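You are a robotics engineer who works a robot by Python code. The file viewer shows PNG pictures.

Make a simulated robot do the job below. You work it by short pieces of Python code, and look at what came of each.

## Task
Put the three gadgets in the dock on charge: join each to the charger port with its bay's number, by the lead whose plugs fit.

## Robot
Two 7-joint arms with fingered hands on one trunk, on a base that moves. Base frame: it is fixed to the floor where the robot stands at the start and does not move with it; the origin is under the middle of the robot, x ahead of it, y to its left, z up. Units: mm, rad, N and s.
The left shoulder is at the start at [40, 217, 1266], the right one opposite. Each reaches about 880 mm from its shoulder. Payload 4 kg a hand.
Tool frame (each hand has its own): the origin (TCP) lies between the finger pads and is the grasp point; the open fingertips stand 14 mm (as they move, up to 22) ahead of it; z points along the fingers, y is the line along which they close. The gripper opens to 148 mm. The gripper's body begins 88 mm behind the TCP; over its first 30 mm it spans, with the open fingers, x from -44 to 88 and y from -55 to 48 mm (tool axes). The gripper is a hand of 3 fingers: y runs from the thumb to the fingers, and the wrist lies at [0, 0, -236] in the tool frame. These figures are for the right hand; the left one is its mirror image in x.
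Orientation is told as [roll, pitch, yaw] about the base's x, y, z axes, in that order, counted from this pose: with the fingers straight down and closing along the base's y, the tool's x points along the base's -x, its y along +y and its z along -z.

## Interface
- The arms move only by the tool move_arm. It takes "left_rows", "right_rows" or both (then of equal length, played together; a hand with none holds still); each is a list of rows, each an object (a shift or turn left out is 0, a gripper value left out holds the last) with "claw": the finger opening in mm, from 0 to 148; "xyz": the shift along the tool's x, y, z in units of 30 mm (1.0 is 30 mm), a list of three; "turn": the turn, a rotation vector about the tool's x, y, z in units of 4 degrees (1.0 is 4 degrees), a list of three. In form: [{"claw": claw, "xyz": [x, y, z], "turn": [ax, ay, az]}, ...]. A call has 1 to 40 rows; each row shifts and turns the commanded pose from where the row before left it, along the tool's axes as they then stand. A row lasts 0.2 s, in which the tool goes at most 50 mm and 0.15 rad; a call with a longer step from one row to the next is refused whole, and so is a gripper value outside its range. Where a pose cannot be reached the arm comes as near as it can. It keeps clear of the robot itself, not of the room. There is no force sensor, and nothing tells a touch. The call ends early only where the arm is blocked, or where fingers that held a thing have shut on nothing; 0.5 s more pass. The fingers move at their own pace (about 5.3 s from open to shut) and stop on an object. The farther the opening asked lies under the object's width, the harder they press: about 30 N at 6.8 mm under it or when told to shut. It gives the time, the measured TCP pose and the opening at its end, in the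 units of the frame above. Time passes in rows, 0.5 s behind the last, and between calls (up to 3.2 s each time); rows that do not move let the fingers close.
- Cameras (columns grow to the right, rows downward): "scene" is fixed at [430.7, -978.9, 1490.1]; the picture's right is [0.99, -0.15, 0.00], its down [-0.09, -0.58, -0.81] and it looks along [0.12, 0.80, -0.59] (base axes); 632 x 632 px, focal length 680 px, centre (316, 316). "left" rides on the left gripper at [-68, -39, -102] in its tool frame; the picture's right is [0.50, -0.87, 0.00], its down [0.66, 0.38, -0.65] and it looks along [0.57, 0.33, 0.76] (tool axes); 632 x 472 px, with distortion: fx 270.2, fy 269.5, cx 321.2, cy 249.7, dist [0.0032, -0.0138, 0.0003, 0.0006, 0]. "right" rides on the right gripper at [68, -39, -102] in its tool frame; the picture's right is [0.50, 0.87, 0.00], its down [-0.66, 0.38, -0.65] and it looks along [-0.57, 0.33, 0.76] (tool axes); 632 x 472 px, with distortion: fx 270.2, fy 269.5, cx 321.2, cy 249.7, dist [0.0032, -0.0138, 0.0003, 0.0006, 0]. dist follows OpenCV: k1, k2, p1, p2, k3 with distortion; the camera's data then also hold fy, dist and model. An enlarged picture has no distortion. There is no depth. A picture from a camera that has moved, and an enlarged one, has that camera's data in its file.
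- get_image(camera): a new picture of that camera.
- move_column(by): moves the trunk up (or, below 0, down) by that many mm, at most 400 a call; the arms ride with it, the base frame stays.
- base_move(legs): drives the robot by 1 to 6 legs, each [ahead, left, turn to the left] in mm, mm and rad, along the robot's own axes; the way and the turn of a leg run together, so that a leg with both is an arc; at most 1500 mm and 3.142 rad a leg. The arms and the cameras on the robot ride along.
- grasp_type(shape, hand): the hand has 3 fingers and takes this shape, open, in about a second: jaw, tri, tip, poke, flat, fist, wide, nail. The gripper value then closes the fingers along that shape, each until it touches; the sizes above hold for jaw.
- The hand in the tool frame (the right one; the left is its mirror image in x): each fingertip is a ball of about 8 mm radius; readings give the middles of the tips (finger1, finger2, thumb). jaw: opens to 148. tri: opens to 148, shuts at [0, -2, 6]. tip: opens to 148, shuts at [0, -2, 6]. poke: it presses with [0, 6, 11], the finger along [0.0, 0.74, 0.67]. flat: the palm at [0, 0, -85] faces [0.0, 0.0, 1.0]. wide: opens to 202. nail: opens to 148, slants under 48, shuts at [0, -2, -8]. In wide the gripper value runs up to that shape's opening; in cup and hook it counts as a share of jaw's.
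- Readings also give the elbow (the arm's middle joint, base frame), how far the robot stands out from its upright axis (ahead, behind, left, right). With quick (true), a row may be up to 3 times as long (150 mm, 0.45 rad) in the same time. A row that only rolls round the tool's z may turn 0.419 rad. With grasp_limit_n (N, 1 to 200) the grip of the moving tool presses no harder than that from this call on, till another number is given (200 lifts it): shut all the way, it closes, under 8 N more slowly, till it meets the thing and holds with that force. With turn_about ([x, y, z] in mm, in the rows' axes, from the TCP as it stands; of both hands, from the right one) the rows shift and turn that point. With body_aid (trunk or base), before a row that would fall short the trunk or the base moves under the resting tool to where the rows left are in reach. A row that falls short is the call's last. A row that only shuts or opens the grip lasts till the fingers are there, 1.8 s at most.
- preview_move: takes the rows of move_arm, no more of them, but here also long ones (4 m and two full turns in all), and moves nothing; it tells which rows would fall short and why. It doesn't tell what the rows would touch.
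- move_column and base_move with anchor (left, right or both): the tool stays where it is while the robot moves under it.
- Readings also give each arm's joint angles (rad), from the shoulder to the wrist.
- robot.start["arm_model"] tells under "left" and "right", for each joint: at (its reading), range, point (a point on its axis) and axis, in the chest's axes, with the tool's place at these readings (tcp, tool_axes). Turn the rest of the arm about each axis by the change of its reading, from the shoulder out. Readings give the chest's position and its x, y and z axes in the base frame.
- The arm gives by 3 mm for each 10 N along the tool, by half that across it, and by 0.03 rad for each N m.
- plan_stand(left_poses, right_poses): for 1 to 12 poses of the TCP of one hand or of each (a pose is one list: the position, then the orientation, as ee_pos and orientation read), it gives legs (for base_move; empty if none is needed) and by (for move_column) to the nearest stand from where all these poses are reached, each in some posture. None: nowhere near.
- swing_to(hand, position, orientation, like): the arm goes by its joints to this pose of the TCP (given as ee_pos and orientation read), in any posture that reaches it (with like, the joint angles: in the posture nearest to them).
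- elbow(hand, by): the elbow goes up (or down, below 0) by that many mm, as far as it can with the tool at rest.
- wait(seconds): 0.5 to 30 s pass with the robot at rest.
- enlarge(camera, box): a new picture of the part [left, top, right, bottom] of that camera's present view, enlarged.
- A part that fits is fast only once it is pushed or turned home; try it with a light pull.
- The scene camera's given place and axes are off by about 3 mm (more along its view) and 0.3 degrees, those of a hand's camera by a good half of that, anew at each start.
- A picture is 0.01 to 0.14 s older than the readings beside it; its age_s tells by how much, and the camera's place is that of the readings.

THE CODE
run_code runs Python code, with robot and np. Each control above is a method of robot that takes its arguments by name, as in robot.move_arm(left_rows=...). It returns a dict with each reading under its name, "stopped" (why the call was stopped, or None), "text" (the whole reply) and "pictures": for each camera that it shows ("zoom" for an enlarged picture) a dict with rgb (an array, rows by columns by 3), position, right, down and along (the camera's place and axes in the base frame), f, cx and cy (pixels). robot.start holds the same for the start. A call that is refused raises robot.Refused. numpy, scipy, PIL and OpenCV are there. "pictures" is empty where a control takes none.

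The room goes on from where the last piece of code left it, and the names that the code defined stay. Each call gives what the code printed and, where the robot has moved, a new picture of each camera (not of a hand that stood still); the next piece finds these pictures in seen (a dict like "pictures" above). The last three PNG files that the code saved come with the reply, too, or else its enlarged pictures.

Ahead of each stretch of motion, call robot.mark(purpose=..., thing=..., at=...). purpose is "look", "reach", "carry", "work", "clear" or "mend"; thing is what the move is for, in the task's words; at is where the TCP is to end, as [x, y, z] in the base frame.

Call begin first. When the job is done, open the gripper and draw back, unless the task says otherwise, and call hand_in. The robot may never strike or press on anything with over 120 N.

Request:
begin()

```text
The code runs in /workdir/runs/start0.
clock: 0.0
left_ee_pos: [452.6, -26.7, 1181.3]
left_orientation: [0.0, 0.001, 0.002]
left_opening: 147.7
left_shape: jaw
left_fingertips: [[-71.6, 40.9, 6.2], [71.5, 41.5, 5.3], [-0.2, -81.8, 6.0]]
left_joint angles: [1.878, 0.162, -1.491, 1.59, -1.974, 2.082, -0.819]
left_elbow: [385.0, 248.1, 1380.8]
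right_ee_pos: [349.2, -390.6, 1219.5]
right_orientation: [0.002, 0.001, -0.002]
right_opening: 147.9
right_shape: jaw
right_fingertips: [[71.4, 40.4, 5.8], [-70.9, 41.0, 5.5], [-0.4, -82.5, 5.9]]
right_joint angles: [-0.202, 2.066, 0.494, 2.03, -1.641, 1.908, 1.592]
right_elbow: [106.0, -532.2, 1444.1]
trunk travel left (down, up): [-436.0, 70.0]
robot x, y, heading: [0.0, 0.0, -0.0]
stands out: [547.0, 276.0, 301.0, 614.0]
chest position: [5.9, -1.2, 1266.7]
chest axes: [[1.0, 0.0, -0.0038], [0.0, 1.0, 0.0018], [0.0038, -0.0018, 1.0]]
at 0 s; pictures: scene, right, left
```

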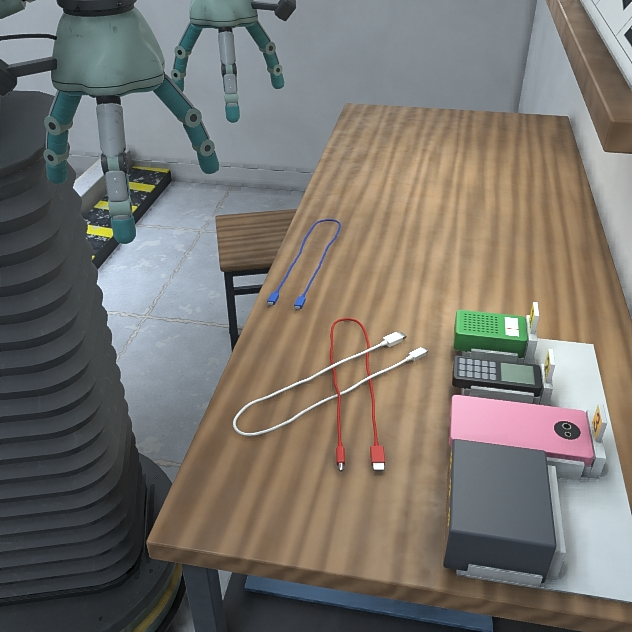

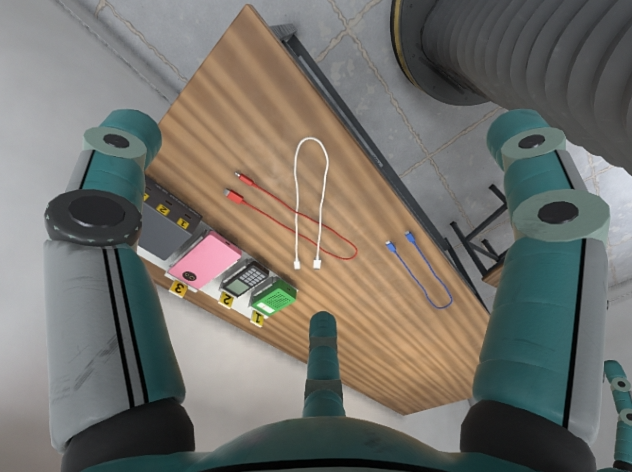

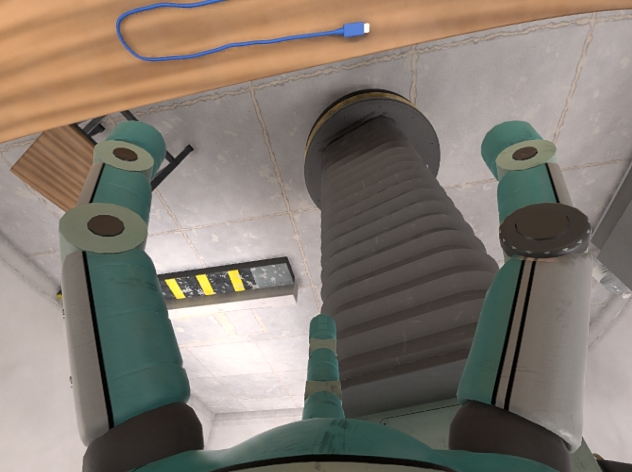

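```python
import numpy as np, cv2
from PIL import Image
print(robot.start.keys())
for k,v in robot.start['pictures'].items():
    print(k,{a:b for a,b in v.items() if a!='rgb'})
print(robot.start['arm_model'])
def save(p,name): Image.fromarray(p['rgb']).save(name)
z1=robot.enlarge(camera='scene',box=[420,280,632,600]);
print(z1['text'])
z2=robot.enlarge(camera='scene',box=[310,310,450,490])
z3=robot.enlarge(camera='right',box=[130,160,330,340])
```

```text
dict_keys(['stopped', 'text', 'clock', 'left_ee_pos', 'left_orientation', 'left_opening', 'left_shape', 'left_fingertips', 'left_joint angles', 'left_elbow', 'right_ee_pos', 'right_orientation', 'right_opening', 'right_shape', 'right_fingertips', 'right_joint angles', 'right_elbow', 'trunk travel left (down, up)', 'robot x, y, heading', 'stands out', 'chest position', 'chest axes', 'pictures', 'arm_model'])
scene {'position': array([ 430.7, -978.9, 1490.1]), 'right': array([ 0.989 , -0.1479,  0.    ]), 'down': array([-0.0874, -0.5843, -0.8068]), 'along': array([ 0.1193,  0.7979, -0.5908]), 'f': 680.3, 'cx': 316.0, 'cy': 316.0, 'age_s': 0.043}
right {'position': array([ 280.8, -428.7, 1322.7]), 'right': array([-4.991e-01,  8.666e-01, -4.000e-04]), 'down': array([0.6545, 0.3771, 0.6553]), 'along': array([ 0.568 ,  0.3268, -0.7554]), 'f': 270.2, 'cx': 321.2, 'cy': 249.7, 'fy': 269.5, 'dist': array([ 0.0032, -0.0138,  0.0003,  0.0006,  0.    ]), 'model': 'radial', 'age_s': 0.046}
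left {'position': array([ 520.9,  -65.8, 1286.7]), 'right': array([-0.4988, -0.8667,  0.0016]), 'down': array([-0.6551,  0.3782,  0.6541]), 'along': array([-0.5675,  0.3252, -0.7564]), 'f': 270.2, 'cx': 321.2, 'cy': 249.7, 'fy': 269.5, 'dist': array([ 0.0032, -0.0138,  0.0003,  0.0006,  0.    ]), 'model': 'radial', 'age_s': 0.042}
{'left': {'at': [1.87763, 0.16249, -1.49086, 1.5893, -1.97327, 2.08288, -0.81873], 'range': [[-1.15192, 2.96706], [-0.40143, 2.56563], [-2.56563, 2.56563], [0.03491, 2.51327], [-2.86234, 2.86234], [-2.86234, 2.86234], [-3.00197, 3.00197]], 'point': [[35.2, 148.7, 0.7], [35.2, 218.9, 0.6], [138.1, 236.7, 33.6], [382.2, 248.6, 114.5], [420.4, 165.2, 134.4], [441.5, -21.1, 157.4], [441.9, -21.3, 102.4]], 'axis': [[0.0, -1.0, 0.0018], [-0.3057, 0.0017, 0.9521], [-0.9396, -0.1622, -0.3014], [0.317, -0.0806, -0.945], [-0.1117, 0.9863, -0.1216], [0.587, 0.6354, 0.5017], [-0.0065, 0.0037, 1.0]], 'slides': [False, False, False, False, False, False, False], 'tcp': [443.1, -21.9, -78.3], 'tool_axes': [[-1.0, -0.0021, -0.0065], [-0.002, 1.0, -0.0037], [0.0065, -0.0037, -1.0]]}, 'right': {'at': [-0.20263, 2.06682, 0.4934, 2.02912, -1.64096, 1.90747, 1.59122], 'range': [[-1.15192, 2.96706], [-0.40143, 2.56563], [-2.56563, 2.56563], [0.03491, 2.51327], [-2.86234, 2.86234], [-2.86234, 2.86234], [-3.00197, 3.00197]], 'point': [[35.2, -144.1, 1.2], [35.1, -214.2, 1.4], [45.4, -310.5, 52.6], [97.9, -528.4, 179.4], [184.7, -496.5, 195.3], [337.0, -384.8, 195.8], [337.5, -384.9, 140.8]], 'axis': [[0.0, -1.0, 0.0018], [-0.9803, 0.0004, 0.1975], [0.094, -0.8787, 0.4681], [-0.3113, 0.4207, 0.8521], [0.8065, 0.5913, 0.0027], [-0.012, 0.8645, -0.5024], [0.0082, -0.0025, -1.0]], 'slides': [False, False, False, False, False, False, False], 'tcp': [339.0, -385.4, -39.8], 'tool_axes':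 [[-1.0, 0.0019, -0.0082], [0.0019, 1.0, -0.0024], [0.0082, -0.0025, -1.0]]}}
1.98 times; it has an f, cx and cy of its own
at 0 s; pictures: 002_zoom.png, 003_zoom.png, 004_zoom.png
```

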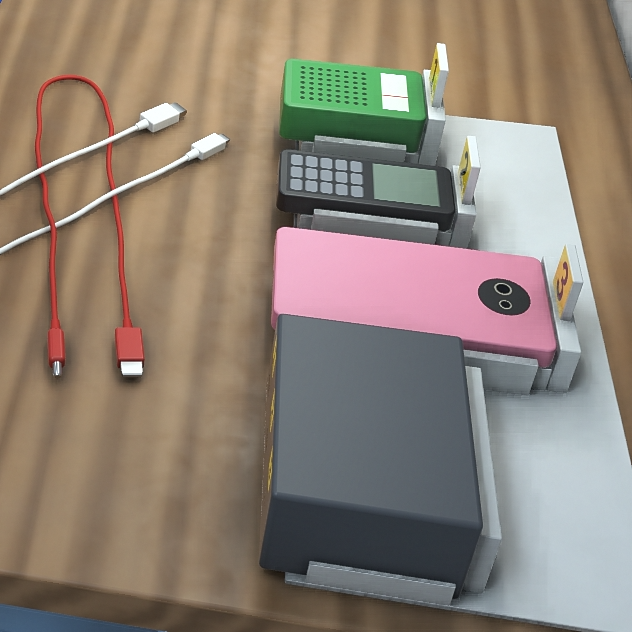

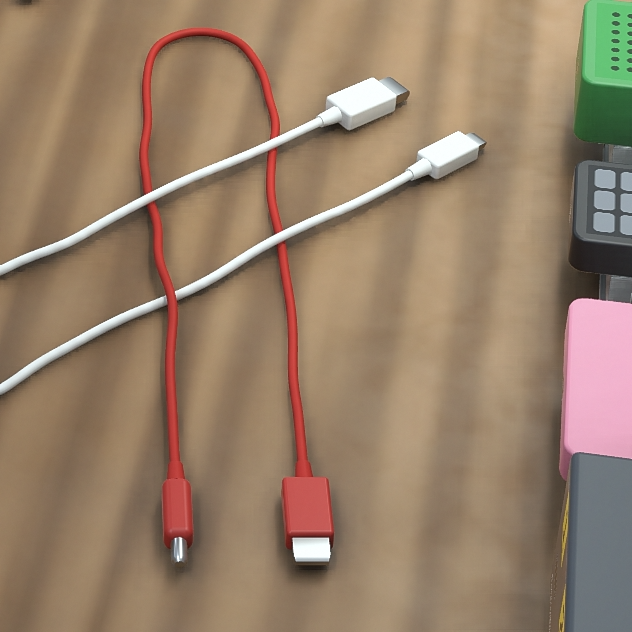

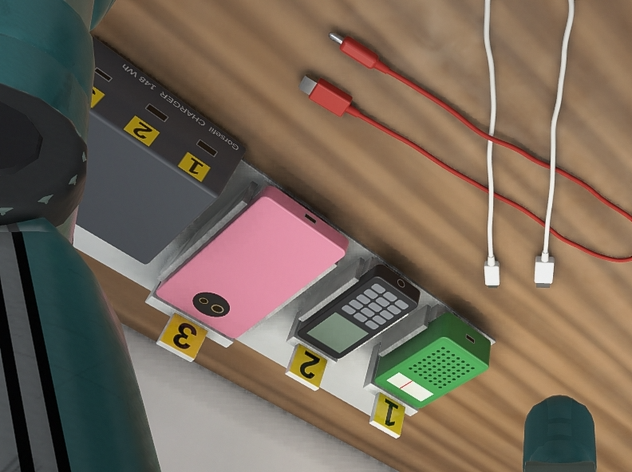

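```python
def zoom(cam,box,name=None):
    r=robot.enlarge(camera=cam,box=box); p=r['pictures']['zoom']
    if name: save(p,name)
    return p
a=zoom('right',[140,165,215,235],'a.png')
b=zoom('right',[205,215,295,285],'b.png')
c=zoom('right',[375,220,425,260],'c.png')
print({k:v for k,v in a.items() if k!='rgb'})
```

```text
{'position': array([ 280.8, -428.7, 1322.7]), 'right': array([-4.991e-01,  8.666e-01, -4.000e-04]), 'down': array([0.6545, 0.3771, 0.6553]), 'along': array([ 0.568 ,  0.3268, -0.7554]), 'f': 1810.3, 'cx': 1281.3, 'cy': 571.3, 'age_s': 0.046}
at 0 s; pictures: a.png, b.png, c.png
```

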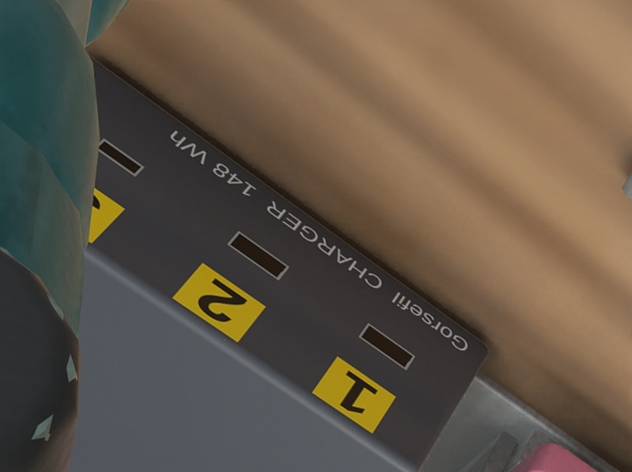

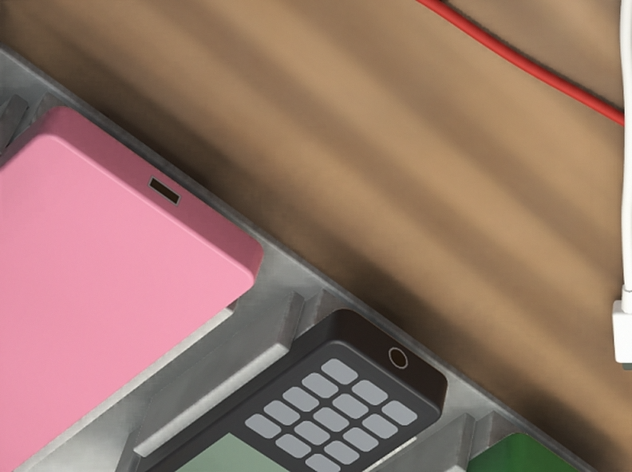

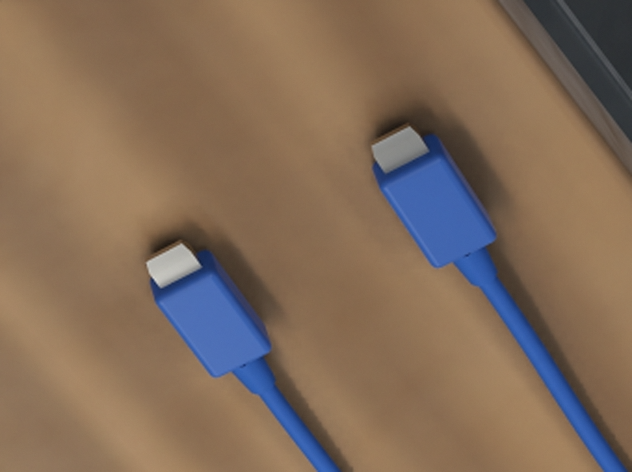

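```python
d=zoom('scene',[255,270,325,320],'a.png')
e=zoom('scene',[370,315,440,375],'b.png')
f=zoom('left',[325,0,390,55],'c.png')
```

```text
at 0 s; pictures: a.png, b.png, c.png
```

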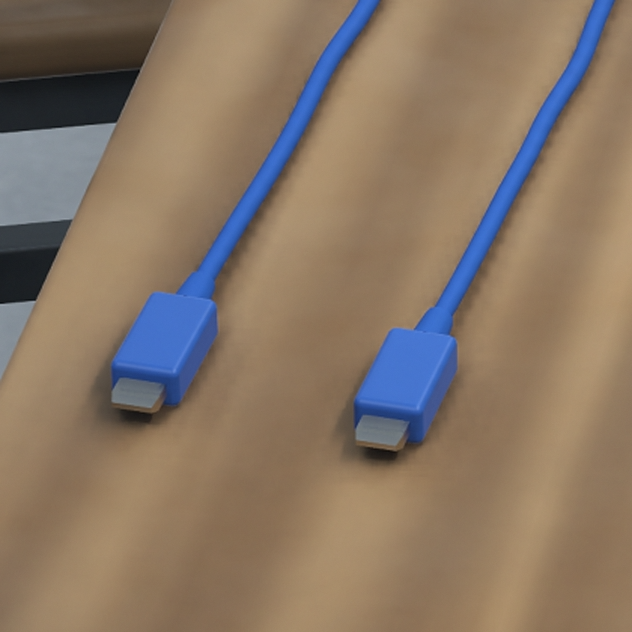

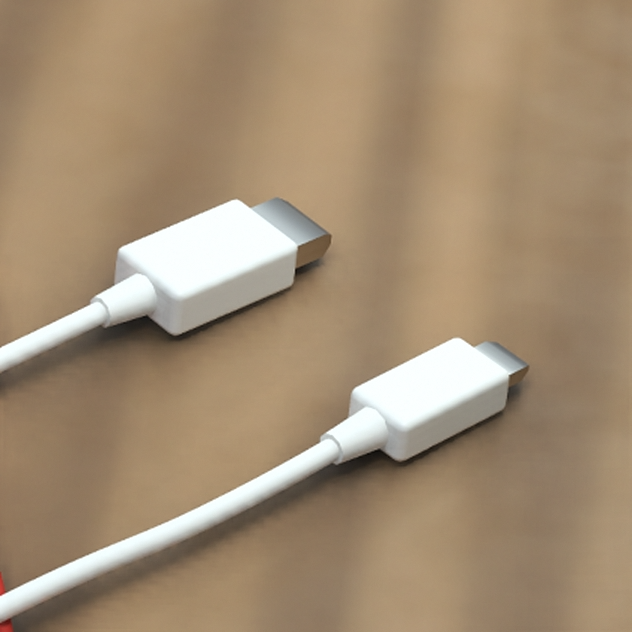

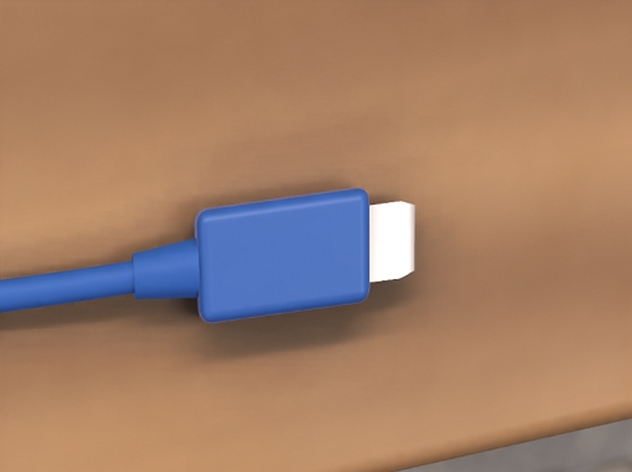

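```python
def ray(p,uv):
    u,v=uv
    if 'dist' in p and p.get('dist') is not None:
        K=np.array([[p['f'],0,p['cx']],[0,p['fy'],p['cy']],[0,0,1]])
        x,y=cv2.undistortPoints(np.array([[[u,v]]],float),K,np.array(p['dist']))[0,0]
    else:
        x=(u-p['cx'])/p['f']; y=(v-p['cy'])/p.get('fy',p['f'])
    d=x*p['right']+y*p['down']+p['along']
    return np.array(p['position'],float),d/np.linalg.norm(d)
def tri(*obs):
    A=np.zeros((3,3));B=np.zeros(3);R=[]
    for p,uv in obs:
        o,d=ray(p,uv);M=np.eye(3)-np.outer(d,d);A+=M;B+=M@o;R.append((o,d))
    X=np.linalg.solve(A,B)
    return X,[round(float(np.linalg.norm(np.cross(X-o,d))),2) for o,d in R]
def onz(p,uv,z):
    o,d=ray(p,uv);return o+d*(z-o[2])/d[2]
def proj(p,X):
    v=np.array(X,float)-p['position'];x=v@p['right']/(v@p['along']);y=v@p['down']/(v@p['along'])
    if 'dist' in p:
        k1,k2,p1,p2,k3=p['dist'];r2=x*x+y*y;s=1+k1*r2+k2*r2*r2
        x,y=x*s+2*p1*x*y+p2*(r2+2*x*x),y*s+p1*(r2+2*y*y)+2*p2*x*y
    return np.array([p['cx']+p['f']*x,p['cy']+p.get('fy',p['f'])*y])
np.set_printoptions(precision=2,suppress=True,linewidth=160)
# blue plugs top corners
for uc,ud in [((375,178),(167,378)),((437,267),(208,302)),((493,236),(152,294)),((153,291),(413,416)),((218,376),(451,338)),((268,348),(392,329))]:
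    print(tri((c,uc),(d,ud)))
print(tri((f,(365,299)),(d,(113,368))), tri((f,(203,319)),(d,(152,294))),tri((f,(203,319)),(c,(493,236))))
g=zoom('right',[280,235,335,280],'a.png')
h=zoom('right',[215,160,270,210],'b.png')
i=zoom('scene',[325,425,395,485],'c.png')
```

```text
(array([ 493.78, -104.71,  877.28]), [0.35, 0.35])
(array([503.63, -81.13, 876.74]), [0.07, 0.07])
(array([493.89, -76.37, 875.88]), [0.29, 0.29])
(array([ 534.56, -121.53,  876.53]), [0.53, 0.53])
(array([544.66, -97.83, 876.04]), [0.11, 0.11])
(array([534.53, -94.46, 876.51]), [0.3, 0.3])
(array([ 483.72, -102.25,  879.14]), [1.18, 1.18]) (array([492.91, -81.21, 879.55]), [0.83, 0.83]) (array([491.72, -80.77, 880.76]), [0.54, 0.54])
at 0 s; pictures: a.png, b.png, c.png
```

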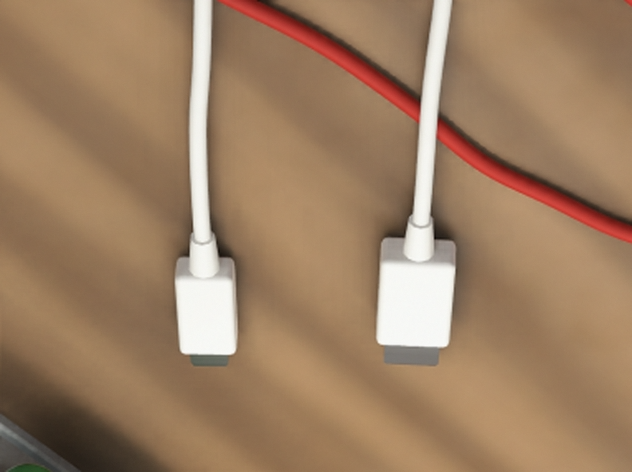

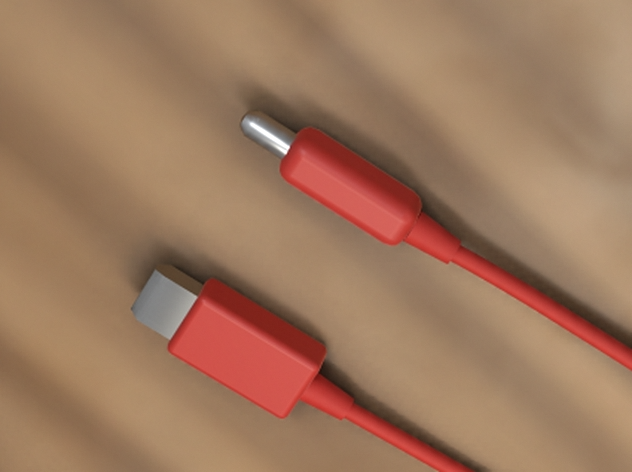

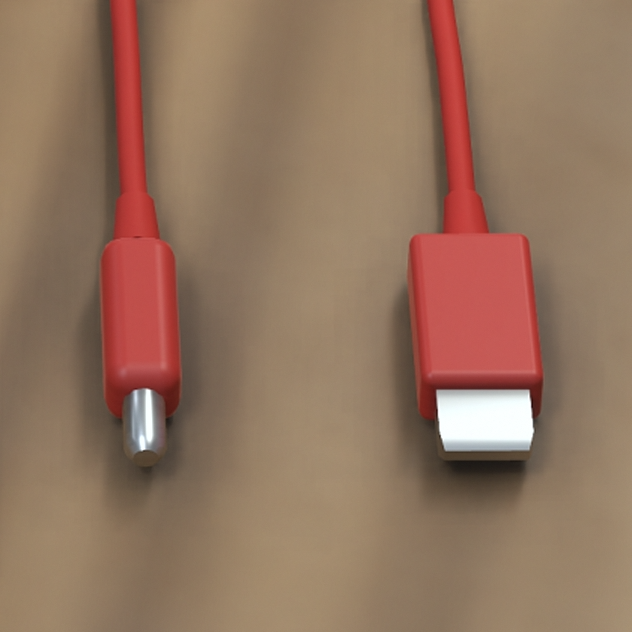

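```python
S0=robot.start['pictures']['scene'];R0=robot.start['pictures']['right'];L0=robot.start['pictures']['left']
Z1=z1['pictures']['zoom'];Z2=z2['pictures']['zoom'];Z3=z3['pictures']['zoom']
print('blue1')
for uc,ud in [((376,180),(176,376)),((437,267),(212,302)),((493,237),(152,294)),((432,151),(114,365))]: print(tri((c,uc),(d,ud)))
print('blue2')
for uc,ud in [((154,295),(419,413)),((217,376),(454,338)),((268,349),(393,329)),((206,265),(356,402))]: print(tri((c,uc),(d,ud)))
print('redA')
for uc,ud in [((168,348),(540,374)),((285,417),(526,236)),((320,366),(413,236)),((204,294),(422,374))]: print(tri((h,uc),(i,ud)))
print('redB tip',tri((h,(244,122)),(i,(146,457))), tri((h,(457,254)),(i,(135,196))))
print('whiteA')
for uc,ud in [((379,343),(296,246)),((449,346),(240,200)),((453,262),(120,252)),((382,259),(177,299))]: print(tri((g,uc),(e,ud)))
print('whiteM')
for uc,ud in [((179,352),(506,376)),((236,352),(460,339)),((234,276),(353,390)),((177,277),(400,428))]: print(tri((g,uc),(e,ud)))
print('charger top front-left', tri((Z3,(218,197)),(Z1,(280,316))))
print('pink',tri((Z3,(340,249)),(Z1,(279,229))),tri((Z3,(210,304)),(Z1,(504,296))))
print('green',tri((Z3,(487,366)),(Z1,(286,61))),tri((Z3,(444,334)),(Z1,(283,103))))
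print('table corners',tri((R0,(249,4)),(S0,(148,543))),tri((R0,(405,414)),(S0,(568,116))))
```

```text
blue1
(array([ 495.19, -102.81,  875.82]), [0.8, 0.8])
(array([504.27, -80.29, 875.9 ]), [0.15, 0.15])
(array([493.95, -76.33, 875.93]), [0.2, 0.2])
(array([484.73, -99.53, 877.  ]), [0.77, 0.77])
blue2
(array([ 535.67, -120.3 ,  876.03]), [0.68, 0.68])
(array([545.13, -97.59, 875.68]), [0.26, 0.26])
(array([534.76, -94.22, 876.37]), [0.25, 0.25])
(array([ 524.97, -117.21,  877.12]), [0.9, 0.9])
redA
(array([ 590.1 , -453.44,  879.46]), [1.24, 1.24])
(array([ 594.31, -428.38,  878.28]), [1.0, 1.0])
(array([ 579.39, -426.19,  878.39]), [0.95, 0.95])
(array([ 575.  , -450.97,  879.31]), [1.18, 1.18])
redB tip (array([ 538.09, -455.9 ,  875.76]), [0.62, 0.62]) (array([ 544.26, -411.39,  875.93]), [1.1, 1.1])
whiteA
(array([ 671.31, -224.35,  878.92]), [0.24, 0.24])
(array([ 665.66, -209.79,  877.69]), [0.4, 0.4])
(array([ 642.52, -222.05,  878.81]), [0.66, 0.66])
(array([ 648.57, -236.14,  879.63]), [0.54, 0.54])
whiteM
(array([ 695.75, -261.41,  878.92]), [0.15, 0.15])
(array([ 691.62, -249.5 ,  877.02]), [0.48, 0.48])
(array([ 671.01, -260.43,  877.58]), [0.81, 0.81])
(array([ 675.64, -271.78,  879.04]), [0.39, 0.39])
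charger top front-left (array([ 658.82, -481.67,  935.17]), [0.27, 0.27])
pink (array([ 690.02, -389.24,  910.25]), [1.75, 1.75]) (array([ 804.66, -464.61,  910.54]), [1.12, 1.12])
green (array([ 745.13, -231.42,  923.61]), [0.09, 0.09]) (array([ 725.8 , -281.79,  924.41]), [1.49, 1.49])
table corners (array([ 316.6 , -514.13,  864.26]), [2.04, 2.04]) (array([1339.98,  647.82,  860.06]), [1.22, 1.22])
at 0 s; pictures: none, as the robot has not moved
```

```python
j=zoom('scene',[440,295,545,400],'a.png')
k=zoom('scene',[435,385,565,590],'b.png')
l=zoom('right',[240,250,305,320],'c.png')
```

```text
at 0 s; pictures: a.png, b.png, c.png
```

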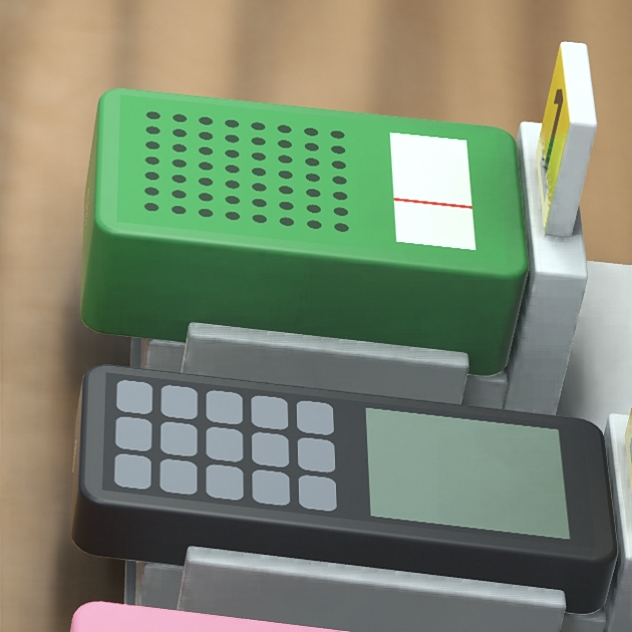

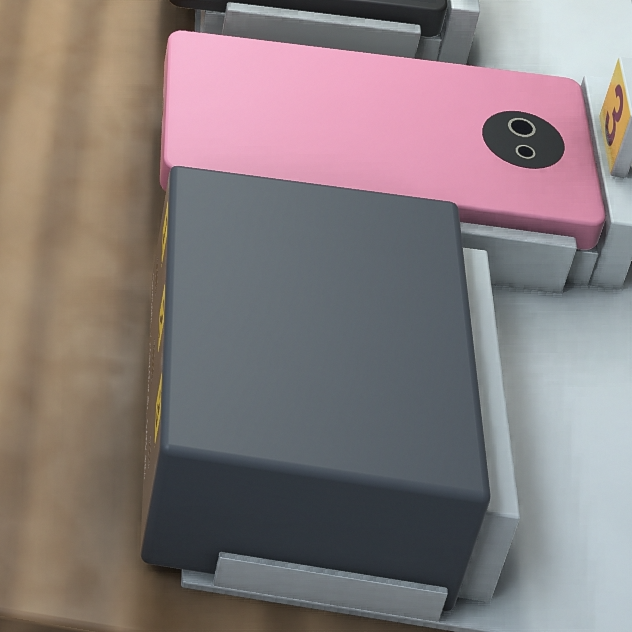

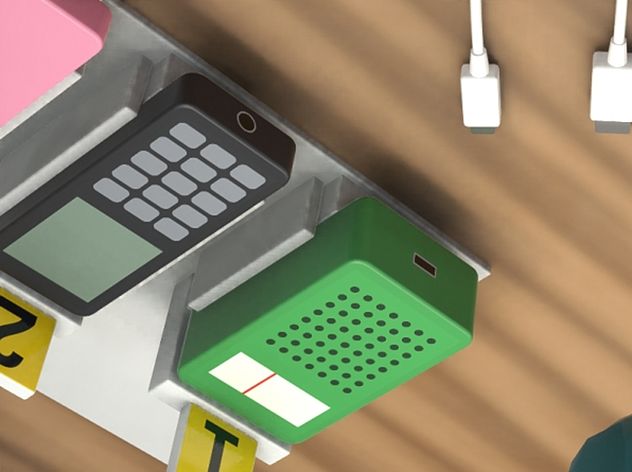

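```python
pts={}
for n,ul,uj in [('g dot near-front',(354,289),(151,207)),('g dot far-front',(430,341),(153,115)),('g dot near back',(270,342),(342,228)),('g dot far back',(347,390),(338,134)),
 ('g disp near front',(241,352),(397,242)),('g disp far front',(329,408),(390,133)),('g disp near back',(209,372),(476,249)),('g disp far back',(298,427),(466,140)),
 ('p disp near front',(78,197),(371,517)),('p disp far front',(162,253),(366,408)),('p disp near back',(4,250),(569,538)),('p disp far back',(88,302),(559,430))]:
    pts[n]=tri((l,ul),(j,uj));print(n,pts[n])
for n,uv in [('ch far-front',(173,168)),('ch near-front',(163,447)),('ch near back',(487,498)),('ch far back',(458,204))]:
    print(n,onz(k,uv,935))
for n,uv in [('pink far-front',(170,32)),('pink far back',(583,80)),('near-front',(165,165))]:
    print(n,onz(k,uv,910))
print(onz(a,(88,252),935),onz(a,(415,470),935))
th=np.radians(-19);U=np.array([np.cos(th),np.sin(th),0]);V=np.array([-np.sin(th),np.cos(th),0])
def onplane(p,uv,P0,n):
    o,d=ray(p,uv);return o+d*((P0-o)@n)/(d@n)
P0=np.array([658.5,-481.7,935])
for n,p,uv in [('c1',a,(387,346)),('c2',a,(258,256)),('c3',a,(120,157)),('pink',b,(164,191)),('ph',b,(398,357)),('ph',l,(246,121)),('gr',l,(425,265))]:
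    X=onplane(p,uv,P0,U);print(n,X,X@U,X@V)
for n,p,uvs in [('c1',a,[(369,323),(414,354),(405,369),(360,338)]),('c2',a,[(239,232),(288,265),(278,280),(228,246)]),('c3',a,[(105,139),(143,165),(136,176),(98,149)]),('pink',b,[(153,177),(180,195),(176,205),(149,186)]),('gr',l,[(416,253),(436,267),(434,278),(413,264)])]:
    X=np.array([onplane(p,uv,P0,U) for uv in uvs]);print(n,X@V,X[:,2])
```

```text
g dot near-front (array([ 742.35, -275.78,  924.02]), [0.31, 0.31])
g dot far-front (array([ 754.28, -241.73,  924.24]), [0.21, 0.21])
g dot near back (array([ 782.65, -289.63,  924.1 ]), [0.17, 0.17])
g dot far back (array([ 794.52, -255.29,  924.08]), [0.31, 0.31])
g disp near front (array([ 793.13, -296.22,  923.94]), [0.19, 0.19])
g disp far front (array([ 806.59, -256.97,  924.52]), [0.09, 0.09])
g disp near back (array([ 809.42, -301.76,  924.11]), [0.38, 0.38])
g disp far back (array([ 823.13, -262.07,  924.33]), [0.16, 0.16])
p disp near front (array([ 761.53, -369.08,  909.63]), [0.23, 0.23])
p disp far front (array([ 773.24, -335.33,  910.36]), [0.08, 0.08])
p disp near back (array([ 799.83, -382.38,  910.03]), [0.54, 0.54])
p disp far back (array([ 812.01, -348.57,  909.94]), [0.41, 0.41])
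ch far-front [ 659.22 -480.5   935.  ]
ch near-front [ 619.44 -594.45  935.  ]
ch near back [ 711.92 -626.98  935.  ]
ch far back [ 753.21 -511.95  935.  ]
pink far-front [ 691.35 -386.01  910.  ]
pink far back [ 843.46 -436.62  910.  ]
near-front [ 667.01 -456.14  910.  ]
[ 628.8  -567.16  935.  ] [ 657.89 -482.07  935.  ]
c1 [ 650.98 -503.55  900.18] 779.4501620341625 -264.18054816345256
c2 [ 638.48 -539.84  900.31] 779.4501620341625 -302.5622350656399
c3 [ 625.98 -576.15  899.58] 779.4501620341626 -340.9647750167312
pink [ 679.94 -419.44  898.79] 779.4501620341625 -175.21870959568403
ph [ 710.12 -331.77  899.49] 779.4501620341625 -82.50171710295169
ph [ 710.11 -331.82  899.63] 779.4501620341625 -82.55802971005039
gr [ 737.07 -253.53  907.42] 779.4501620341625 0.2507101883390796
c1 [-271.2  -257.27 -257.14 -270.92] [896.67 896.44 903.71 903.84]
c2 [-309.59 -295.66 -295.32 -309.44] [896.83 896.34 903.57 903.86]
c3 [-346.1  -336.09 -335.5  -345.6 ] [897.23 897.   902.03 901.89]
pink [-179.96 -170.18 -170.18 -180.02] [896.48 896.11 900.85 900.81]
gr [-4.41  5.31  4.97 -5.12] [905.02 905.05 910.24 910.46]
at 0 s; pictures: none, as the robot has not moved
```

```python
m=zoom('scene',[30,60,230,260],'a.png')
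n_=zoom('scene',[160,0,300,140],'b.png')
o_=zoom('right',[270,295,380,425],'c.png')
```

```text
at 0 s; pictures: a.png, b.png, c.png
```

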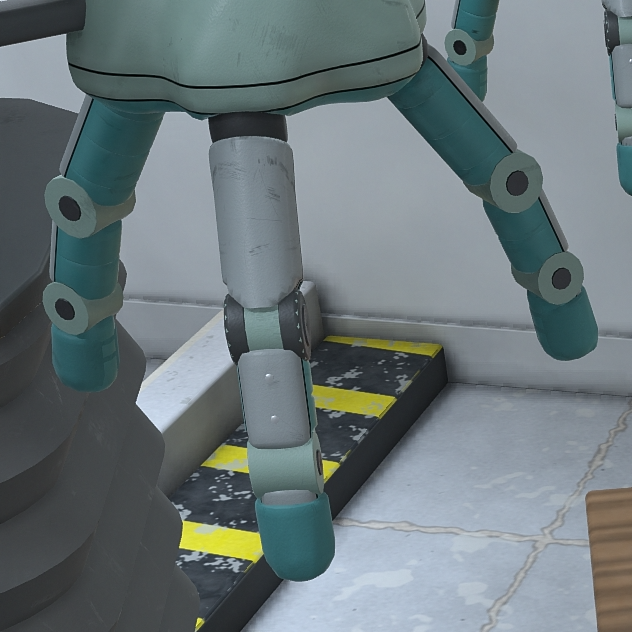

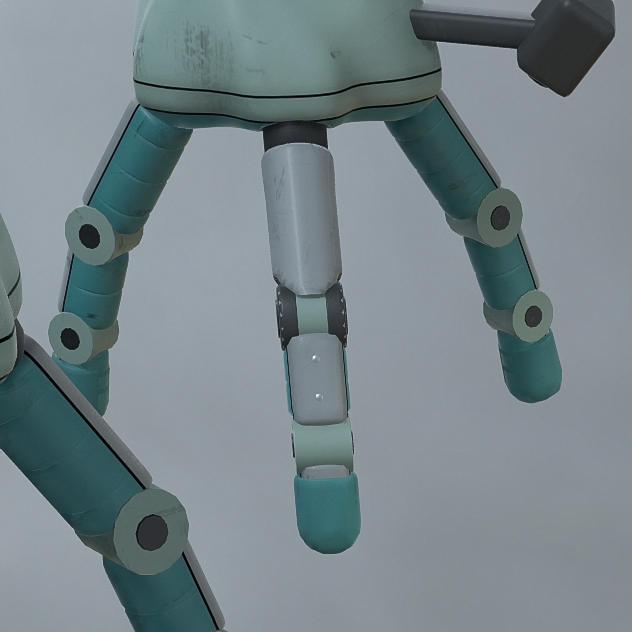

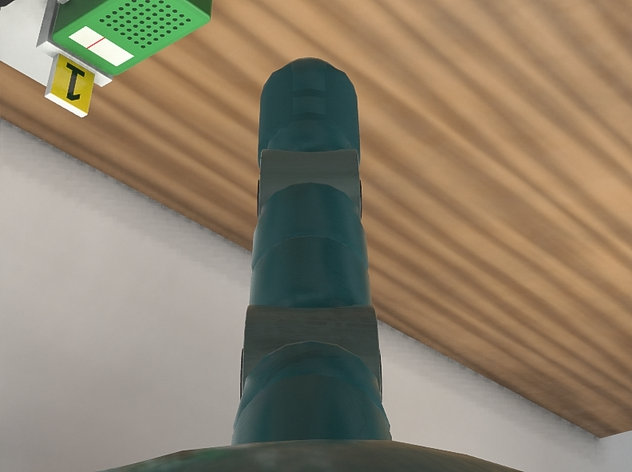

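```python
from scipy.spatial.transform import Rotation as Rot
from scipy.optimize import least_squares
Zv=np.array([0,0,1.])
def D(u,v,z): return u*U+v*V+z*Zv
def toD(X): X=np.array(X); return np.array([X@U,X@V,X[...,2]]).T
def topdown(p,z=872,u0=430,u1=860,v0=-420,v1=380,s=1.2):
    W=int((v1-v0)*s);H=int((u1-u0)*s)
    vv,uu=np.meshgrid(v1-np.arange(W)/s,u1-np.arange(H)/s)
    X=uu[...,None]*U+vv[...,None]*V+z*Zv-p['position']
    mx=p['cx']+p['f']*(X@p['right'])/(X@p['along']);my=p['cy']+p['f']*(X@p['down'])/(X@p['along'])
    im=cv2.remap(p['rgb'],mx.astype(np.float32),my.astype(np.float32),cv2.INTER_CUBIC)
    for u in range(450,u1,50):
        y=int((u1-u)*s);cv2.line(im,(0,y),(8,y),(255,255,0),1);cv2.putText(im,str(u),(10,y+4),0,0.4,(255,255,0))
    for v in range(-400,v1,50):
        x=int((v1-v)*s);cv2.line(im,(x,H-8),(x,H),(255,255,0),1);cv2.putText(im,str(v),(x-14,H-12),0,0.4,(255,255,0))
    return im
Image.fromarray(topdown(S0)).save('a.png')
AM=robot.start['arm_model']['right'];CH=np.array(robot.start['chest position']);CA=np.array(robot.start['chest axes']).T
def fk(q,ch=None):
    ch=CH if ch is None else ch
    R=np.eye(3);t=np.zeros(3);P=[]
    for i in range(7):
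        p=np.array(AM['point'][i]);ax=np.array(AM['axis'][i]);ax=ax/np.linalg.norm(ax)
        P.append(R@p+t)
        Ri=Rot.from_rotvec(ax*(q[i]-AM['at'][i])).as_matrix()
        t=t+R@(p-Ri@p);R=R@Ri
    return ch+CA@(R@np.array(AM['tcp'])+t),CA@R@np.array(AM['tool_axes']).T,[ch+CA@x for x in P]
RB=np.diag([-1.,1,-1])
def R_of(o): return Rot.from_euler('xyz',o).as_matrix()@RB
def o_of(R): return Rot.from_matrix(R@RB).as_euler('xyz')
E1=np.array([np.cos(np.pi/6),.5,0])
def Rgrip(head,lean,e=E1):
    h=np.radians(head);l=np.radians(lean)
    fw=np.array([np.cos(h),np.sin(h),0])
    z=np.sin(l)*fw-np.cos(l)*Zv; up=np.cos(l)*fw+np.sin(l)*Zv
    Wm=np.array([up,np.cross(z,up),z]).T; T=np.array([e,np.cross(Zv,e),Zv]).T
    return Wm@T.T
rng=np.array(AM['range'])
def ik(P,R,q0,w=0.5):
    def res(q):
        p,r,_=fk(q);return np.r_[p-P,200*Rot.from_matrix(r@R.T).as_rotvec(),w*(q-q0)]
    s=least_squares(res,np.clip(q0,rng[:,0]+1e-3,rng[:,1]-1e-3),bounds=(rng[:,0],rng[:,1]));return s.x,np.linalg.norm(s.fun[:6])
q=np.array(AM['at']);P,R,_=fk(q);print(P,o_of(R))
for n,P1,hd in [('redA',[586,-430,880],-100),('c2',D(755,-302,905),-19),('redB',[543,-425,880],-98),('ph',D(755,-82,905),-19),('wC',[677,-264,880],27),('gr',D(755,0,912),-19),('wA',[650,-227,880],27),('c1',D(755,-264,905),-19),('b1',[497,-82,880],-112),('pink',D(755,-175,905),-19),('b2',[538,-100,880],-112),('c3',D(755,-341,905),-19)]:
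    R1=Rgrip(hd,50);P1=np.array(P1,float);rv=Rot.from_matrix(R1@R.T).as_rotvec()
    for s in np.linspace(0.1,1,10):
        q,err=ik(P+(P1-P)*s,Rot.from_rotvec(rv*s).as_matrix()@R,q)
    P,R=P1,R1;print(n,q,round(err,2),'elbow',fk(q)[2][3],'wrist',fk(q)[2][5])
```

```text
[ 344.75 -386.53 1224.92] [-0. -0. -0.]
redA [-1.15  2.57  0.34  1.64 -2.03  1.08  0.32] 125.98 elbow [ 337.48 -406.05 1368.48] wrist [ 499.52 -334.93 1152.27]
c2 [-1.15  2.34  0.16  1.53 -2.86  0.4   0.02] 51.47 elbow [ 288.15 -474.88 1345.06] wrist [ 453.93 -474.15 1120.17]
redB [-1.15  2.57  0.33  1.73 -2.08  1.14  0.37] 108.06 elbow [ 337.37 -406.31 1368.31] wrist [ 479.32 -324.13 1142.14]
ph [-1.15  2.57  0.33  1.7  -2.86  0.58  0.1 ] 91.71 elbow [ 337.37 -406.32 1368.31] wrist [ 484.01 -327.38 1143.98]
wC [-1.15  2.57  0.34  1.64 -2.86  0.12 -0.27] 107.53 elbow [ 337.49 -406.02 1368.49] wrist [ 499.05 -334.23 1152.15]
gr [-1.15  2.57  0.46  1.73 -2.77  0.6  -0.02] 123.62 elbow [ 338.57 -403.24 1370.51] wrist [ 490.34 -291.67 1164.17]
wA [-1.15  2.57  0.38  1.73 -2.86  0.19 -0.31] 103.46 elbow [ 337.86 -405.12 1369.1 ] wrist [ 484.17 -311.75 1150.16]
c1 [-1.15  2.44  0.14  1.57 -2.86  0.44  0.11] 53.93 elbow [ 311.11 -447.33 1355.17] wrist [ 466.82 -438.63 1123.35]
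b1 [-1.15  2.57  0.77  2.02 -1.81  1.15  0.82] 235.32 elbow [ 340.17 -396.81 1377.17] wrist [ 436.26 -191.83 1213.44]
pink [-1.15  2.57  0.19  1.64 -2.86  0.52  0.17] 63.39 elbow [ 335.77 -409.75 1366.41] wrist [ 481.42 -372.64 1130.9 ]
b2 [-1.15  2.57  0.76  1.95 -1.83  1.14  0.75] 237.09 elbow [ 340.14 -397.07 1376.83] wrist [ 453.98 -201.09 1213.46]
c3 [-1.15  2.24  0.18  1.49 -2.86  0.34 -0.05] 49.33 elbow [ 264.56 -498.12 1334.66] wrist [ 439.35 -509.75 1117.01]
at 0 s; pictures: a.png
```

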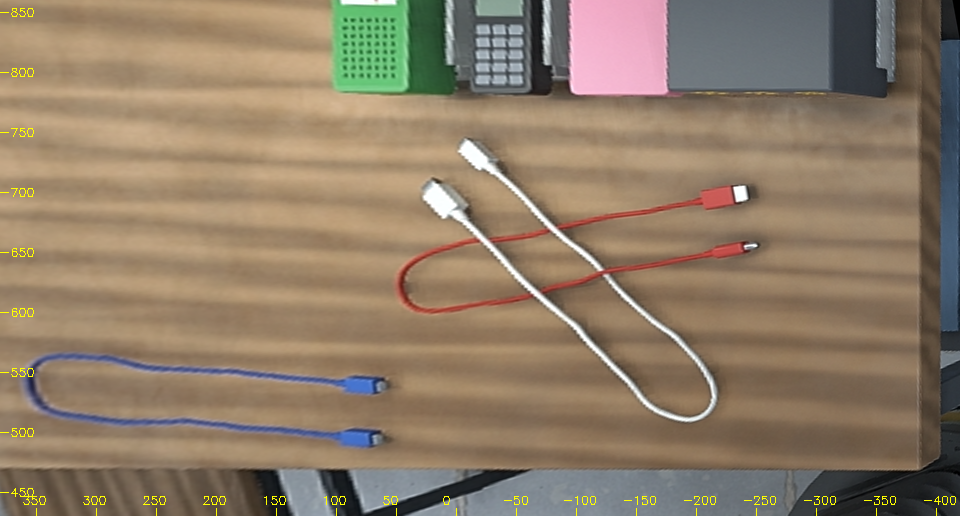

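```python
import time
AX=np.array(AM['axis']);AX/=np.linalg.norm(AX,axis=1)[:,None];PT=np.array(AM['point']);AT=np.array(AM['at']);TA=np.array(AM['tool_axes']).T;TC=np.array(AM['tcp'])
KK=[np.array([[0,-x[2],x[1]],[x[2],0,-x[0]],[-x[1],x[0],0]]) for x in AX];KK2=[x@x for x in KK]
def fkj(q,ch):
    R=CA.copy();t=ch.copy();P=np.zeros((7,3));A=np.zeros((7,3))
    for i in range(7):
        P[i]=R@PT[i]+t;A[i]=R@AX[i];d_=q[i]-AT[i]
        Ri=np.eye(3)+np.sin(d_)*KK[i]+(1-np.cos(d_))*KK2[i]
        t=t+R@(PT[i]-Ri@PT[i]);R=R@Ri
    p=R@TC+t
    return p,R@TA,P,np.vstack([np.cross(A,p-P).T,200*A.T])
def ik2(P,R,q,ch,it=60,cen=0.0):
    q=q.copy();mid=rng.mean(1);hw=(rng[:,1]-rng[:,0])/2
    for k_ in range(it):
        p,r,Pj,J=fkj(q,ch);e=np.r_[P-p,200*cv2.Rodrigues(R@r.T)[0].ravel()]
        if np.linalg.norm(e)<0.3 and k_>3: break
        Ji=J.T@np.linalg.inv(J@J.T+100*np.eye(6));dq=Ji@e
        if cen and k_<4: dq+=(np.eye(7)-Ji@J)@(-cen*((q-mid)/hw)**5)
        dq*=min(1,0.4/np.abs(dq).max());q=np.clip(q+dq,rng[:,0],rng[:,1])
    return q,np.linalg.norm(e)
poses=[('redA',[586,-430,880],-100),('c2',D(755,-302,905),-19),('redB',[543,-425,880],-98),('ph',D(755,-82,905),-19),('wC',[677,-264,880],27),('gr',D(755,0,912),-19),('wA',[650,-227,880],27),('c1',D(755,-264,905),-19),('b1',[497,-82,880],-112),('pink',D(755,-175,905),-19),('b2',[538,-100,880],-112),('c3',D(755,-341,905),-19)]
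rs=np.random.RandomState(0);t0=time.time()
for dz in [0,-150]:
  ch=CH+[0,0,dz];print('dz',dz)
  for n,P1,hd in [poses[x] for x in (0,1,4,5,8)]:
    sols=[]
    for _ in range(60):
        q,err=ik2(np.array(P1,float),Rgrip(hd,50),rs.uniform(rng[:,0],rng[:,1]),ch)
        if err<1: sols.append((np.minimum(q-rng[:,0],rng[:,1]-q).min(),q))
    sols.sort(key=lambda x:-x[0]);print(n,len(sols))
    for sg in (1,-1):
      for mg,q in [s for s in sols if np.sign(s[1][5])==sg][:2]: print('   ',round(mg,2),q,fkj(q,ch)[2][3])
print(time.time()-t0)
```

```text
dz 0
redA 30
    0.6 [ 0.91  0.22 -0.53  0.72  2.04  2.26 -1.09] [ 341.76 -281.23 1068.55]
    0.58 [ 0.89  0.18 -0.39  0.72  1.91  2.22 -1.12] [ 340.23 -270.62 1063.09]
    0.69 [ 1.27  0.36 -1.86  0.72  1.63 -2.01 -2.29] [ 374.75 -316.73 1154.64]
    0.69 [ 1.15  0.37 -1.46  0.72  1.36 -2.17 -2.31] [ 362.93 -319.01 1126.04]
c2 36
    0.37 [ 1.39 -0.03  2.03  1.46  2.43  1.14  2.15] [ 398.49 -230.34 1187.72]
    0.32 [1.52 0.05 2.24 1.46 2.41 1.05 1.96] [ 403.23 -256.64 1229.02]
    1.06 [ 0.37  0.7  -0.08  1.46  0.72 -1.14  1.73] [ 169.46 -448.98 1015.94]
    1.05 [ 0.42  0.87 -0.36  1.46  0.73 -1.03  1.95] [ 165.85 -487.2  1055.63]
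wC 43
    0.71 [ 1.07  0.81 -1.5   1.33 -2.15  0.4  -1.95] [ 283.18 -457.94 1137.49]
    0.57 [ 1.28  0.79 -1.88  1.33 -2.29  0.21 -1.5 ] [ 304.58 -454.12 1178.47]
    1.19 [ 0.97  0.79 -1.32  1.33  1.22 -0.49  1.31] [ 274.01 -455.41 1117.57]
    1.12 [ 0.76  0.71 -0.89  1.33  1.24 -0.73  1.16] [ 254.63 -437.12 1068.58]
gr 27
    0.37 [ 0.62  0.06 -0.19  1.35  2.49  1.4  -1.97] [ 277.74 -231.36  988.12]
    0.32 [ 0.64  0.13 -0.3   1.35  2.54  1.42 -1.88] [ 281.03 -253.76  993.14]
    0.62 [ 0.74  0.32 -0.67  1.35  0.41 -1.46  2.38] [ 297.19 -313.53 1024.39]
    0.58 [ 0.66  0.18 -0.4   1.35  0.27 -1.44  2.15] [ 284.46 -270.6   999.1 ]
b1 0
dz -150
redA 35
    0.34 [ 0.98 -0.06  0.27  1.08  1.12  2.28 -1.74] [ 359.58 -200.1   936.82]
    0.33 [ 0.98 -0.07  0.29  1.08  1.11  2.26 -1.73] [ 359.84 -197.64  937.51]
    0.14 [ 1.09 -0.26  0.74  1.08 -1.03 -1.85  2.77] [ 368.37 -141.18  970.22]
    0.1 [ 1.14 -0.3   0.89  1.08 -1.2  -1.73  2.73] [ 371.36 -128.3   984.65]
c2 37
    0.29 [ 1.62 -0.11  1.84  1.66  2.08  1.33  2.26] [ 407.28 -205.09 1128.38]
    0.26 [ 1.83  1.22 -2.12  1.66 -2.6   0.86 -1.07] [ 189.83 -549.6  1140.69]
    0.85 [ 0.57  0.66  0.12  1.66  0.95 -1.72  1.79] [ 220.16 -443.26  893.15]
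    0.85 [ 0.66  1.05 -0.44  1.66  1.05 -1.38  2.1 ] [ 180.7  -526.65  983.47]
wC 30
    0.72 [ 1.56  0.91 -1.84  1.58 -2.05  0.53 -1.79] [ 287.16 -486.86 1107.47]
    0.6 [ 1.64  0.9  -1.96  1.58 -2.03  0.46 -1.73] [ 290.89 -483.57 1122.91]
    0.94 [ 1.09  0.88 -1.08  1.58  1.38 -0.94  1.48] [ 271.83 -479.92 1012.05]
    0.94 [ 0.79  0.66 -0.47  1.58  1.34 -1.36  1.38] [ 270.47 -428.13  926.56]
gr 25
    0.34 [ 0.88  0.24 -0.43  1.55  2.52  1.92 -2.08] [ 333.78 -290.86  910.23]
    0.3 [ 0.89  0.27 -0.48  1.55  2.56  1.92 -2.03] [ 334.86 -300.03  915.37]
    0.58 [ 0.85  0.18 -0.34  1.55  0.56 -1.92  2.22] [ 331.73 -270.93  901.25]
    0.49 [ 0.97  0.39 -0.69  1.55  0.79 -1.9   2.52] [ 339.77 -335.88  942.58]
b1 10
    0.17 [ 1.65 -0.22 -2.19  0.87 -2.4   2.69 -0.33] [ 392.45 -111.79 1129.53]
    0.17 [ 1.68 -0.23 -2.25  0.87 -2.27  2.61 -0.27] [ 390.9  -107.52 1135.58]
3.659437417984009
at 0 s; pictures: none, as the robot has not moved
```

```python
Pr=np.array(robot.start['right_ee_pos'])
e_=np.array([.866,.5,0]);nn=np.array([.5,-.866,0])
for uv,off in [((517,183),10.5),((561,278),9.5),((567,329),0),((410,68),0)]:
    X=onplane(m,uv,Pr+off*nn,nn)-Pr;print(X@e_,X[2])
e_=np.array([-.866,.5,0]);nn=np.array([-.5,-.866,0])
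for uv,off in [((70,208),10.5),((65,309),9.5),((85,358),0)]:
    X=onplane(m,uv,Pr+off*nn,nn)-Pr;print(X@e_,X[2])
class Arm:
    def __init__(s,side):
        A=robot.start['arm_model'][side];s.AX=np.array(A['axis']);s.AX/=np.linalg.norm(s.AX,axis=1)[:,None]
        s.PT=np.array(A['point']);s.AT=np.array(A['at']);s.TA=np.array(A['tool_axes']).T;s.TC=np.array(A['tcp'])
        s.K=[np.array([[0,-x[2],x[1]],[x[2],0,-x[0]],[-x[1],x[0],0]]) for x in s.AX];s.K2=[x@x for x in s.K]
    def fk(s,q,st):
        Rb=Rot.from_euler('z',st[2]).as_matrix() if st[2] else np.eye(3)
        R=Rb@CA;t=Rb@CH+[st[0],st[1],st[3]];P=np.zeros((7,3));A=np.zeros((7,3))
        for i in range(7):
            P[i]=R@s.PT[i]+t;A[i]=R@s.AX[i];d_=q[i]-s.AT[i]
            Ri=np.eye(3)+np.sin(d_)*s.K[i]+(1-np.cos(d_))*s.K2[i]
            t=t+R@(s.PT[i]-Ri@s.PT[i]);R=R@Ri
        p=R@s.TC+t
        return p,R@s.TA,P,np.vstack([np.cross(A,p-P).T,200*A.T])
    def ik(s,P,R,q,st,it=50,cen=0.0,nc=6):
        q=q.copy();mid=rng.mean(1);hw=(rng[:,1]-rng[:,0])/2
        for k_ in range(it):
            p,r,Pj,J=s.fk(q,st);e=np.r_[P-p,200*cv2.Rodrigues(R@r.T)[0].ravel()]
            if np.linalg.norm(e)<0.3 and (k_>nc or not cen): break
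            Ji=J.T@np.linalg.inv(J@J.T+100*np.eye(6));dq=Ji@e
            if cen and k_<nc: dq+=(np.eye(7)-Ji@J)@(-cen*((q-mid)/hw)**5)
            dq*=min(1,0.4/np.abs(dq).max());q=np.clip(q+dq,rng[:,0],rng[:,1])
        return q,np.linalg.norm(e)
AR=Arm('right');AL=Arm('left')
marg=lambda q: np.minimum(q-rng[:,0],rng[:,1]-q).min()
ET=np.array([0,-1.,0]);E1L=np.array([-np.cos(np.pi/6),.5,0])
def pair(arm,e,st,pa,pb,lean=48,N=14):
    out=[]
    for _ in range(N):
        q,err=arm.ik(np.array(pa[1],float),Rgrip(pa[2],lean,e),rs.uniform(rng[:,0],rng[:,1]),st,cen=0.5,nc=15)
        if err>1: continue
        q0=q.copy();mg=marg(q)
        for s in np.linspace(0,1,9)[1:]:
            q1,err=arm.ik(np.array(pa[1])*(1-s)+np.array(pb[1])*s,Rgrip(pa[2]*(1-s)+pb[2]*s,lean,e),q,st,cen=0.5,it=25)
            mg=min(mg,marg(q1)) if err<1 and np.abs(q1-q).max()<0.8 else -1;q=q1
            if mg<0: break
        out.append((mg,q0,q))
    out.sort(key=lambda x:-x[0]);return out
t0=time.time()
for nm,arm,e,st in [('R f1',AR,E1,(0,0,0,-80)),('R th',AR,ET,(0,0,0,-80)),('L th',AL,ET,(0,-330,0,-80)),('L f1',AL,E1L,(0,-330,0,-80))]:
    print(nm,st)
    for x in range(0,12,2):
        o=pair(arm,e,st,poses[x],poses[x+1]);print('  ',poses[x][0],*([round(o[0][0],2),o[0][1],o[0][2]] if o else ['none']))
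print(time.time()-t0)
```

```text
64.48698396073019 51.82534755398137
76.19920008305797 19.99504291063772
81.79711092738678 -0.956905995858051
41.211194811669884 86.31059832450592
66.31849874418765 51.010506390386126
77.92903559941183 18.885063581142504
83.99011027801454 -1.4131278842867232
R f1 (0, 0, 0, -80)
   redA 0.06 [ 0.96 -0.17  0.57  0.99 -0.76 -1.92  2.94] [ 0.6   0.28  0.53  1.58  0.65 -1.71  1.31]
   redB 0.13 [ 0.79 -0.18  0.43  1.31 -0.58 -2.05  2.84] [ 0.65  0.07  0.08  1.58  0.35 -1.69  1.74]
   wC 0.52 [ 1.31  0.87 -1.63  1.48  1.3  -0.55  1.53] [ 0.74  0.12 -0.26  1.47  0.39 -1.73  2.09]
   wA 0.8 [ 1.34  0.88 -1.71  1.65  1.03 -0.6   1.89] [ 0.58  0.9  -0.42  1.61  0.9  -1.36  2.1 ]
   b1 -1 [ 1.62 -0.33 -2.57  0.79 -1.76  2.19 -0.04] [ 1.72  0.76 -2.24  1.73 -2.86  1.32 -0.5 ]
   b2 -1 [ 1.42 -0.35 -2.38  0.32 -2.31  2.5  -0.52] [ 1.8   0.88 -2.37  1.8  -2.86  1.39 -0.4 ]
R th (0, 0, 0, -80)
   redA 0.6 [ 1.41  0.49 -1.8   0.99  1.8  -2.26 -0.03] [ 1.1   1.2  -1.33  1.58  0.93 -0.95 -1.83]
   redB 0.35 [ 1.36  0.62 -1.7   1.32  1.91 -2.51  0.26] [ 1.21  0.76 -1.4   1.58  0.91 -1.42 -1.4 ]
   wC 0.35 [ 1.32  0.87 -1.65  1.48  1.3  -0.54 -2.65] [ 1.19  0.55 -1.31  1.47  0.91 -1.56 -1.38]
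   wA 0.54 [ 1.54  0.84 -2.02  1.65  0.87 -0.45 -2.07] [ 1.11  1.14 -1.33  1.61  0.91 -1.05 -1.73]
   b1 0.1 [ 1.5  -0.22 -2.14  0.79  2.76 -2.55  0.79] [ 1.22  0.97 -1.45  1.64  0.9  -1.23 -1.51]
   b2 0.08 [ 1.34 -0.31 -1.77  0.32  2.4  -2.78  0.63] [ 1.17  1.26 -1.43  1.53  0.96 -0.82 -1.92]
L th (0, -330, 0, -80)
   redA 0.02 [ 1.61 -0.02 -2.49  0.85 -2.63 -1.03  1.6 ] [ 1.58 -0.25 -2.05  1.24 -2.66  1.11  1.34]
   redB 0.11 [ 1.07  0.22 -1.12  1.21 -1.86  1.35 -1.36] [ 1.46  0.31 -1.81  1.47 -2.76  1.01  1.02]
   wC 0.52 [ 1.26  0.12 -1.56  1.28  1.05 -1.89 -0.83] [ 1.27  0.46 -1.44  1.44  0.98 -1.05 -2.  ]
   wA 0.32 [ 1.46  0.21 -1.91  1.5   1.23 -1.79 -0.6 ] [ 1.22 -0.08 -1.48  1.32  0.86 -1.43 -1.55]
   b1 0.06 [ 0.91  0.7  -0.72  1.14 -2.13  2.24 -2.42] [ 1.52  0.09 -1.92  1.44 -2.78  1.09  1.19]
   b2 0.06 [ 1.04  0.59 -0.82  0.89 -2.15  2.24 -2.52] [ 1.56 -0.35 -2.04  1.14 -2.63  1.12  1.31]
L f1 (0, -330, 0, -80)
   redA 0.13 [ 1.1   0.06 -0.95  0.85  2.06 -1.56  0.29] [ 0.92 -0.27 -1.02  1.24  0.54 -1.57  2.31]
   redB 0.53 [ 0.94  0.13 -0.82  1.21  1.9  -1.62  0.55] [ 0.87  0.15 -0.8   1.47  0.76 -1.48  1.98]
   wC 0.12 [ 0.7  -0.29 -0.36  1.28 -0.06 -1.78  2.42] [ 0.82  0.18 -0.54  1.44  0.82 -1.48  1.7 ]
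   wA 0.11 [ 0.84  0.1  -0.89  1.5   2.29  2.14 -1.63] [ 0.79 -0.29 -0.77  1.32  2.62  1.59 -2.02]
   b1 0.26 [ 0.91  0.7  -0.71  1.14  2.61 -2.24  0.23] [ 0.86 -0.04 -0.84  1.44  0.64 -1.57  2.1 ]
   b2 0.04 [ 1.13  0.64 -1.09  0.89  2.69 -2.07 -0.01] [ 0.94 -0.36 -1.05  1.14  0.51 -1.55  2.35]
3.587177276611328
at 0 s; pictures: none, as the robot has not moved
```

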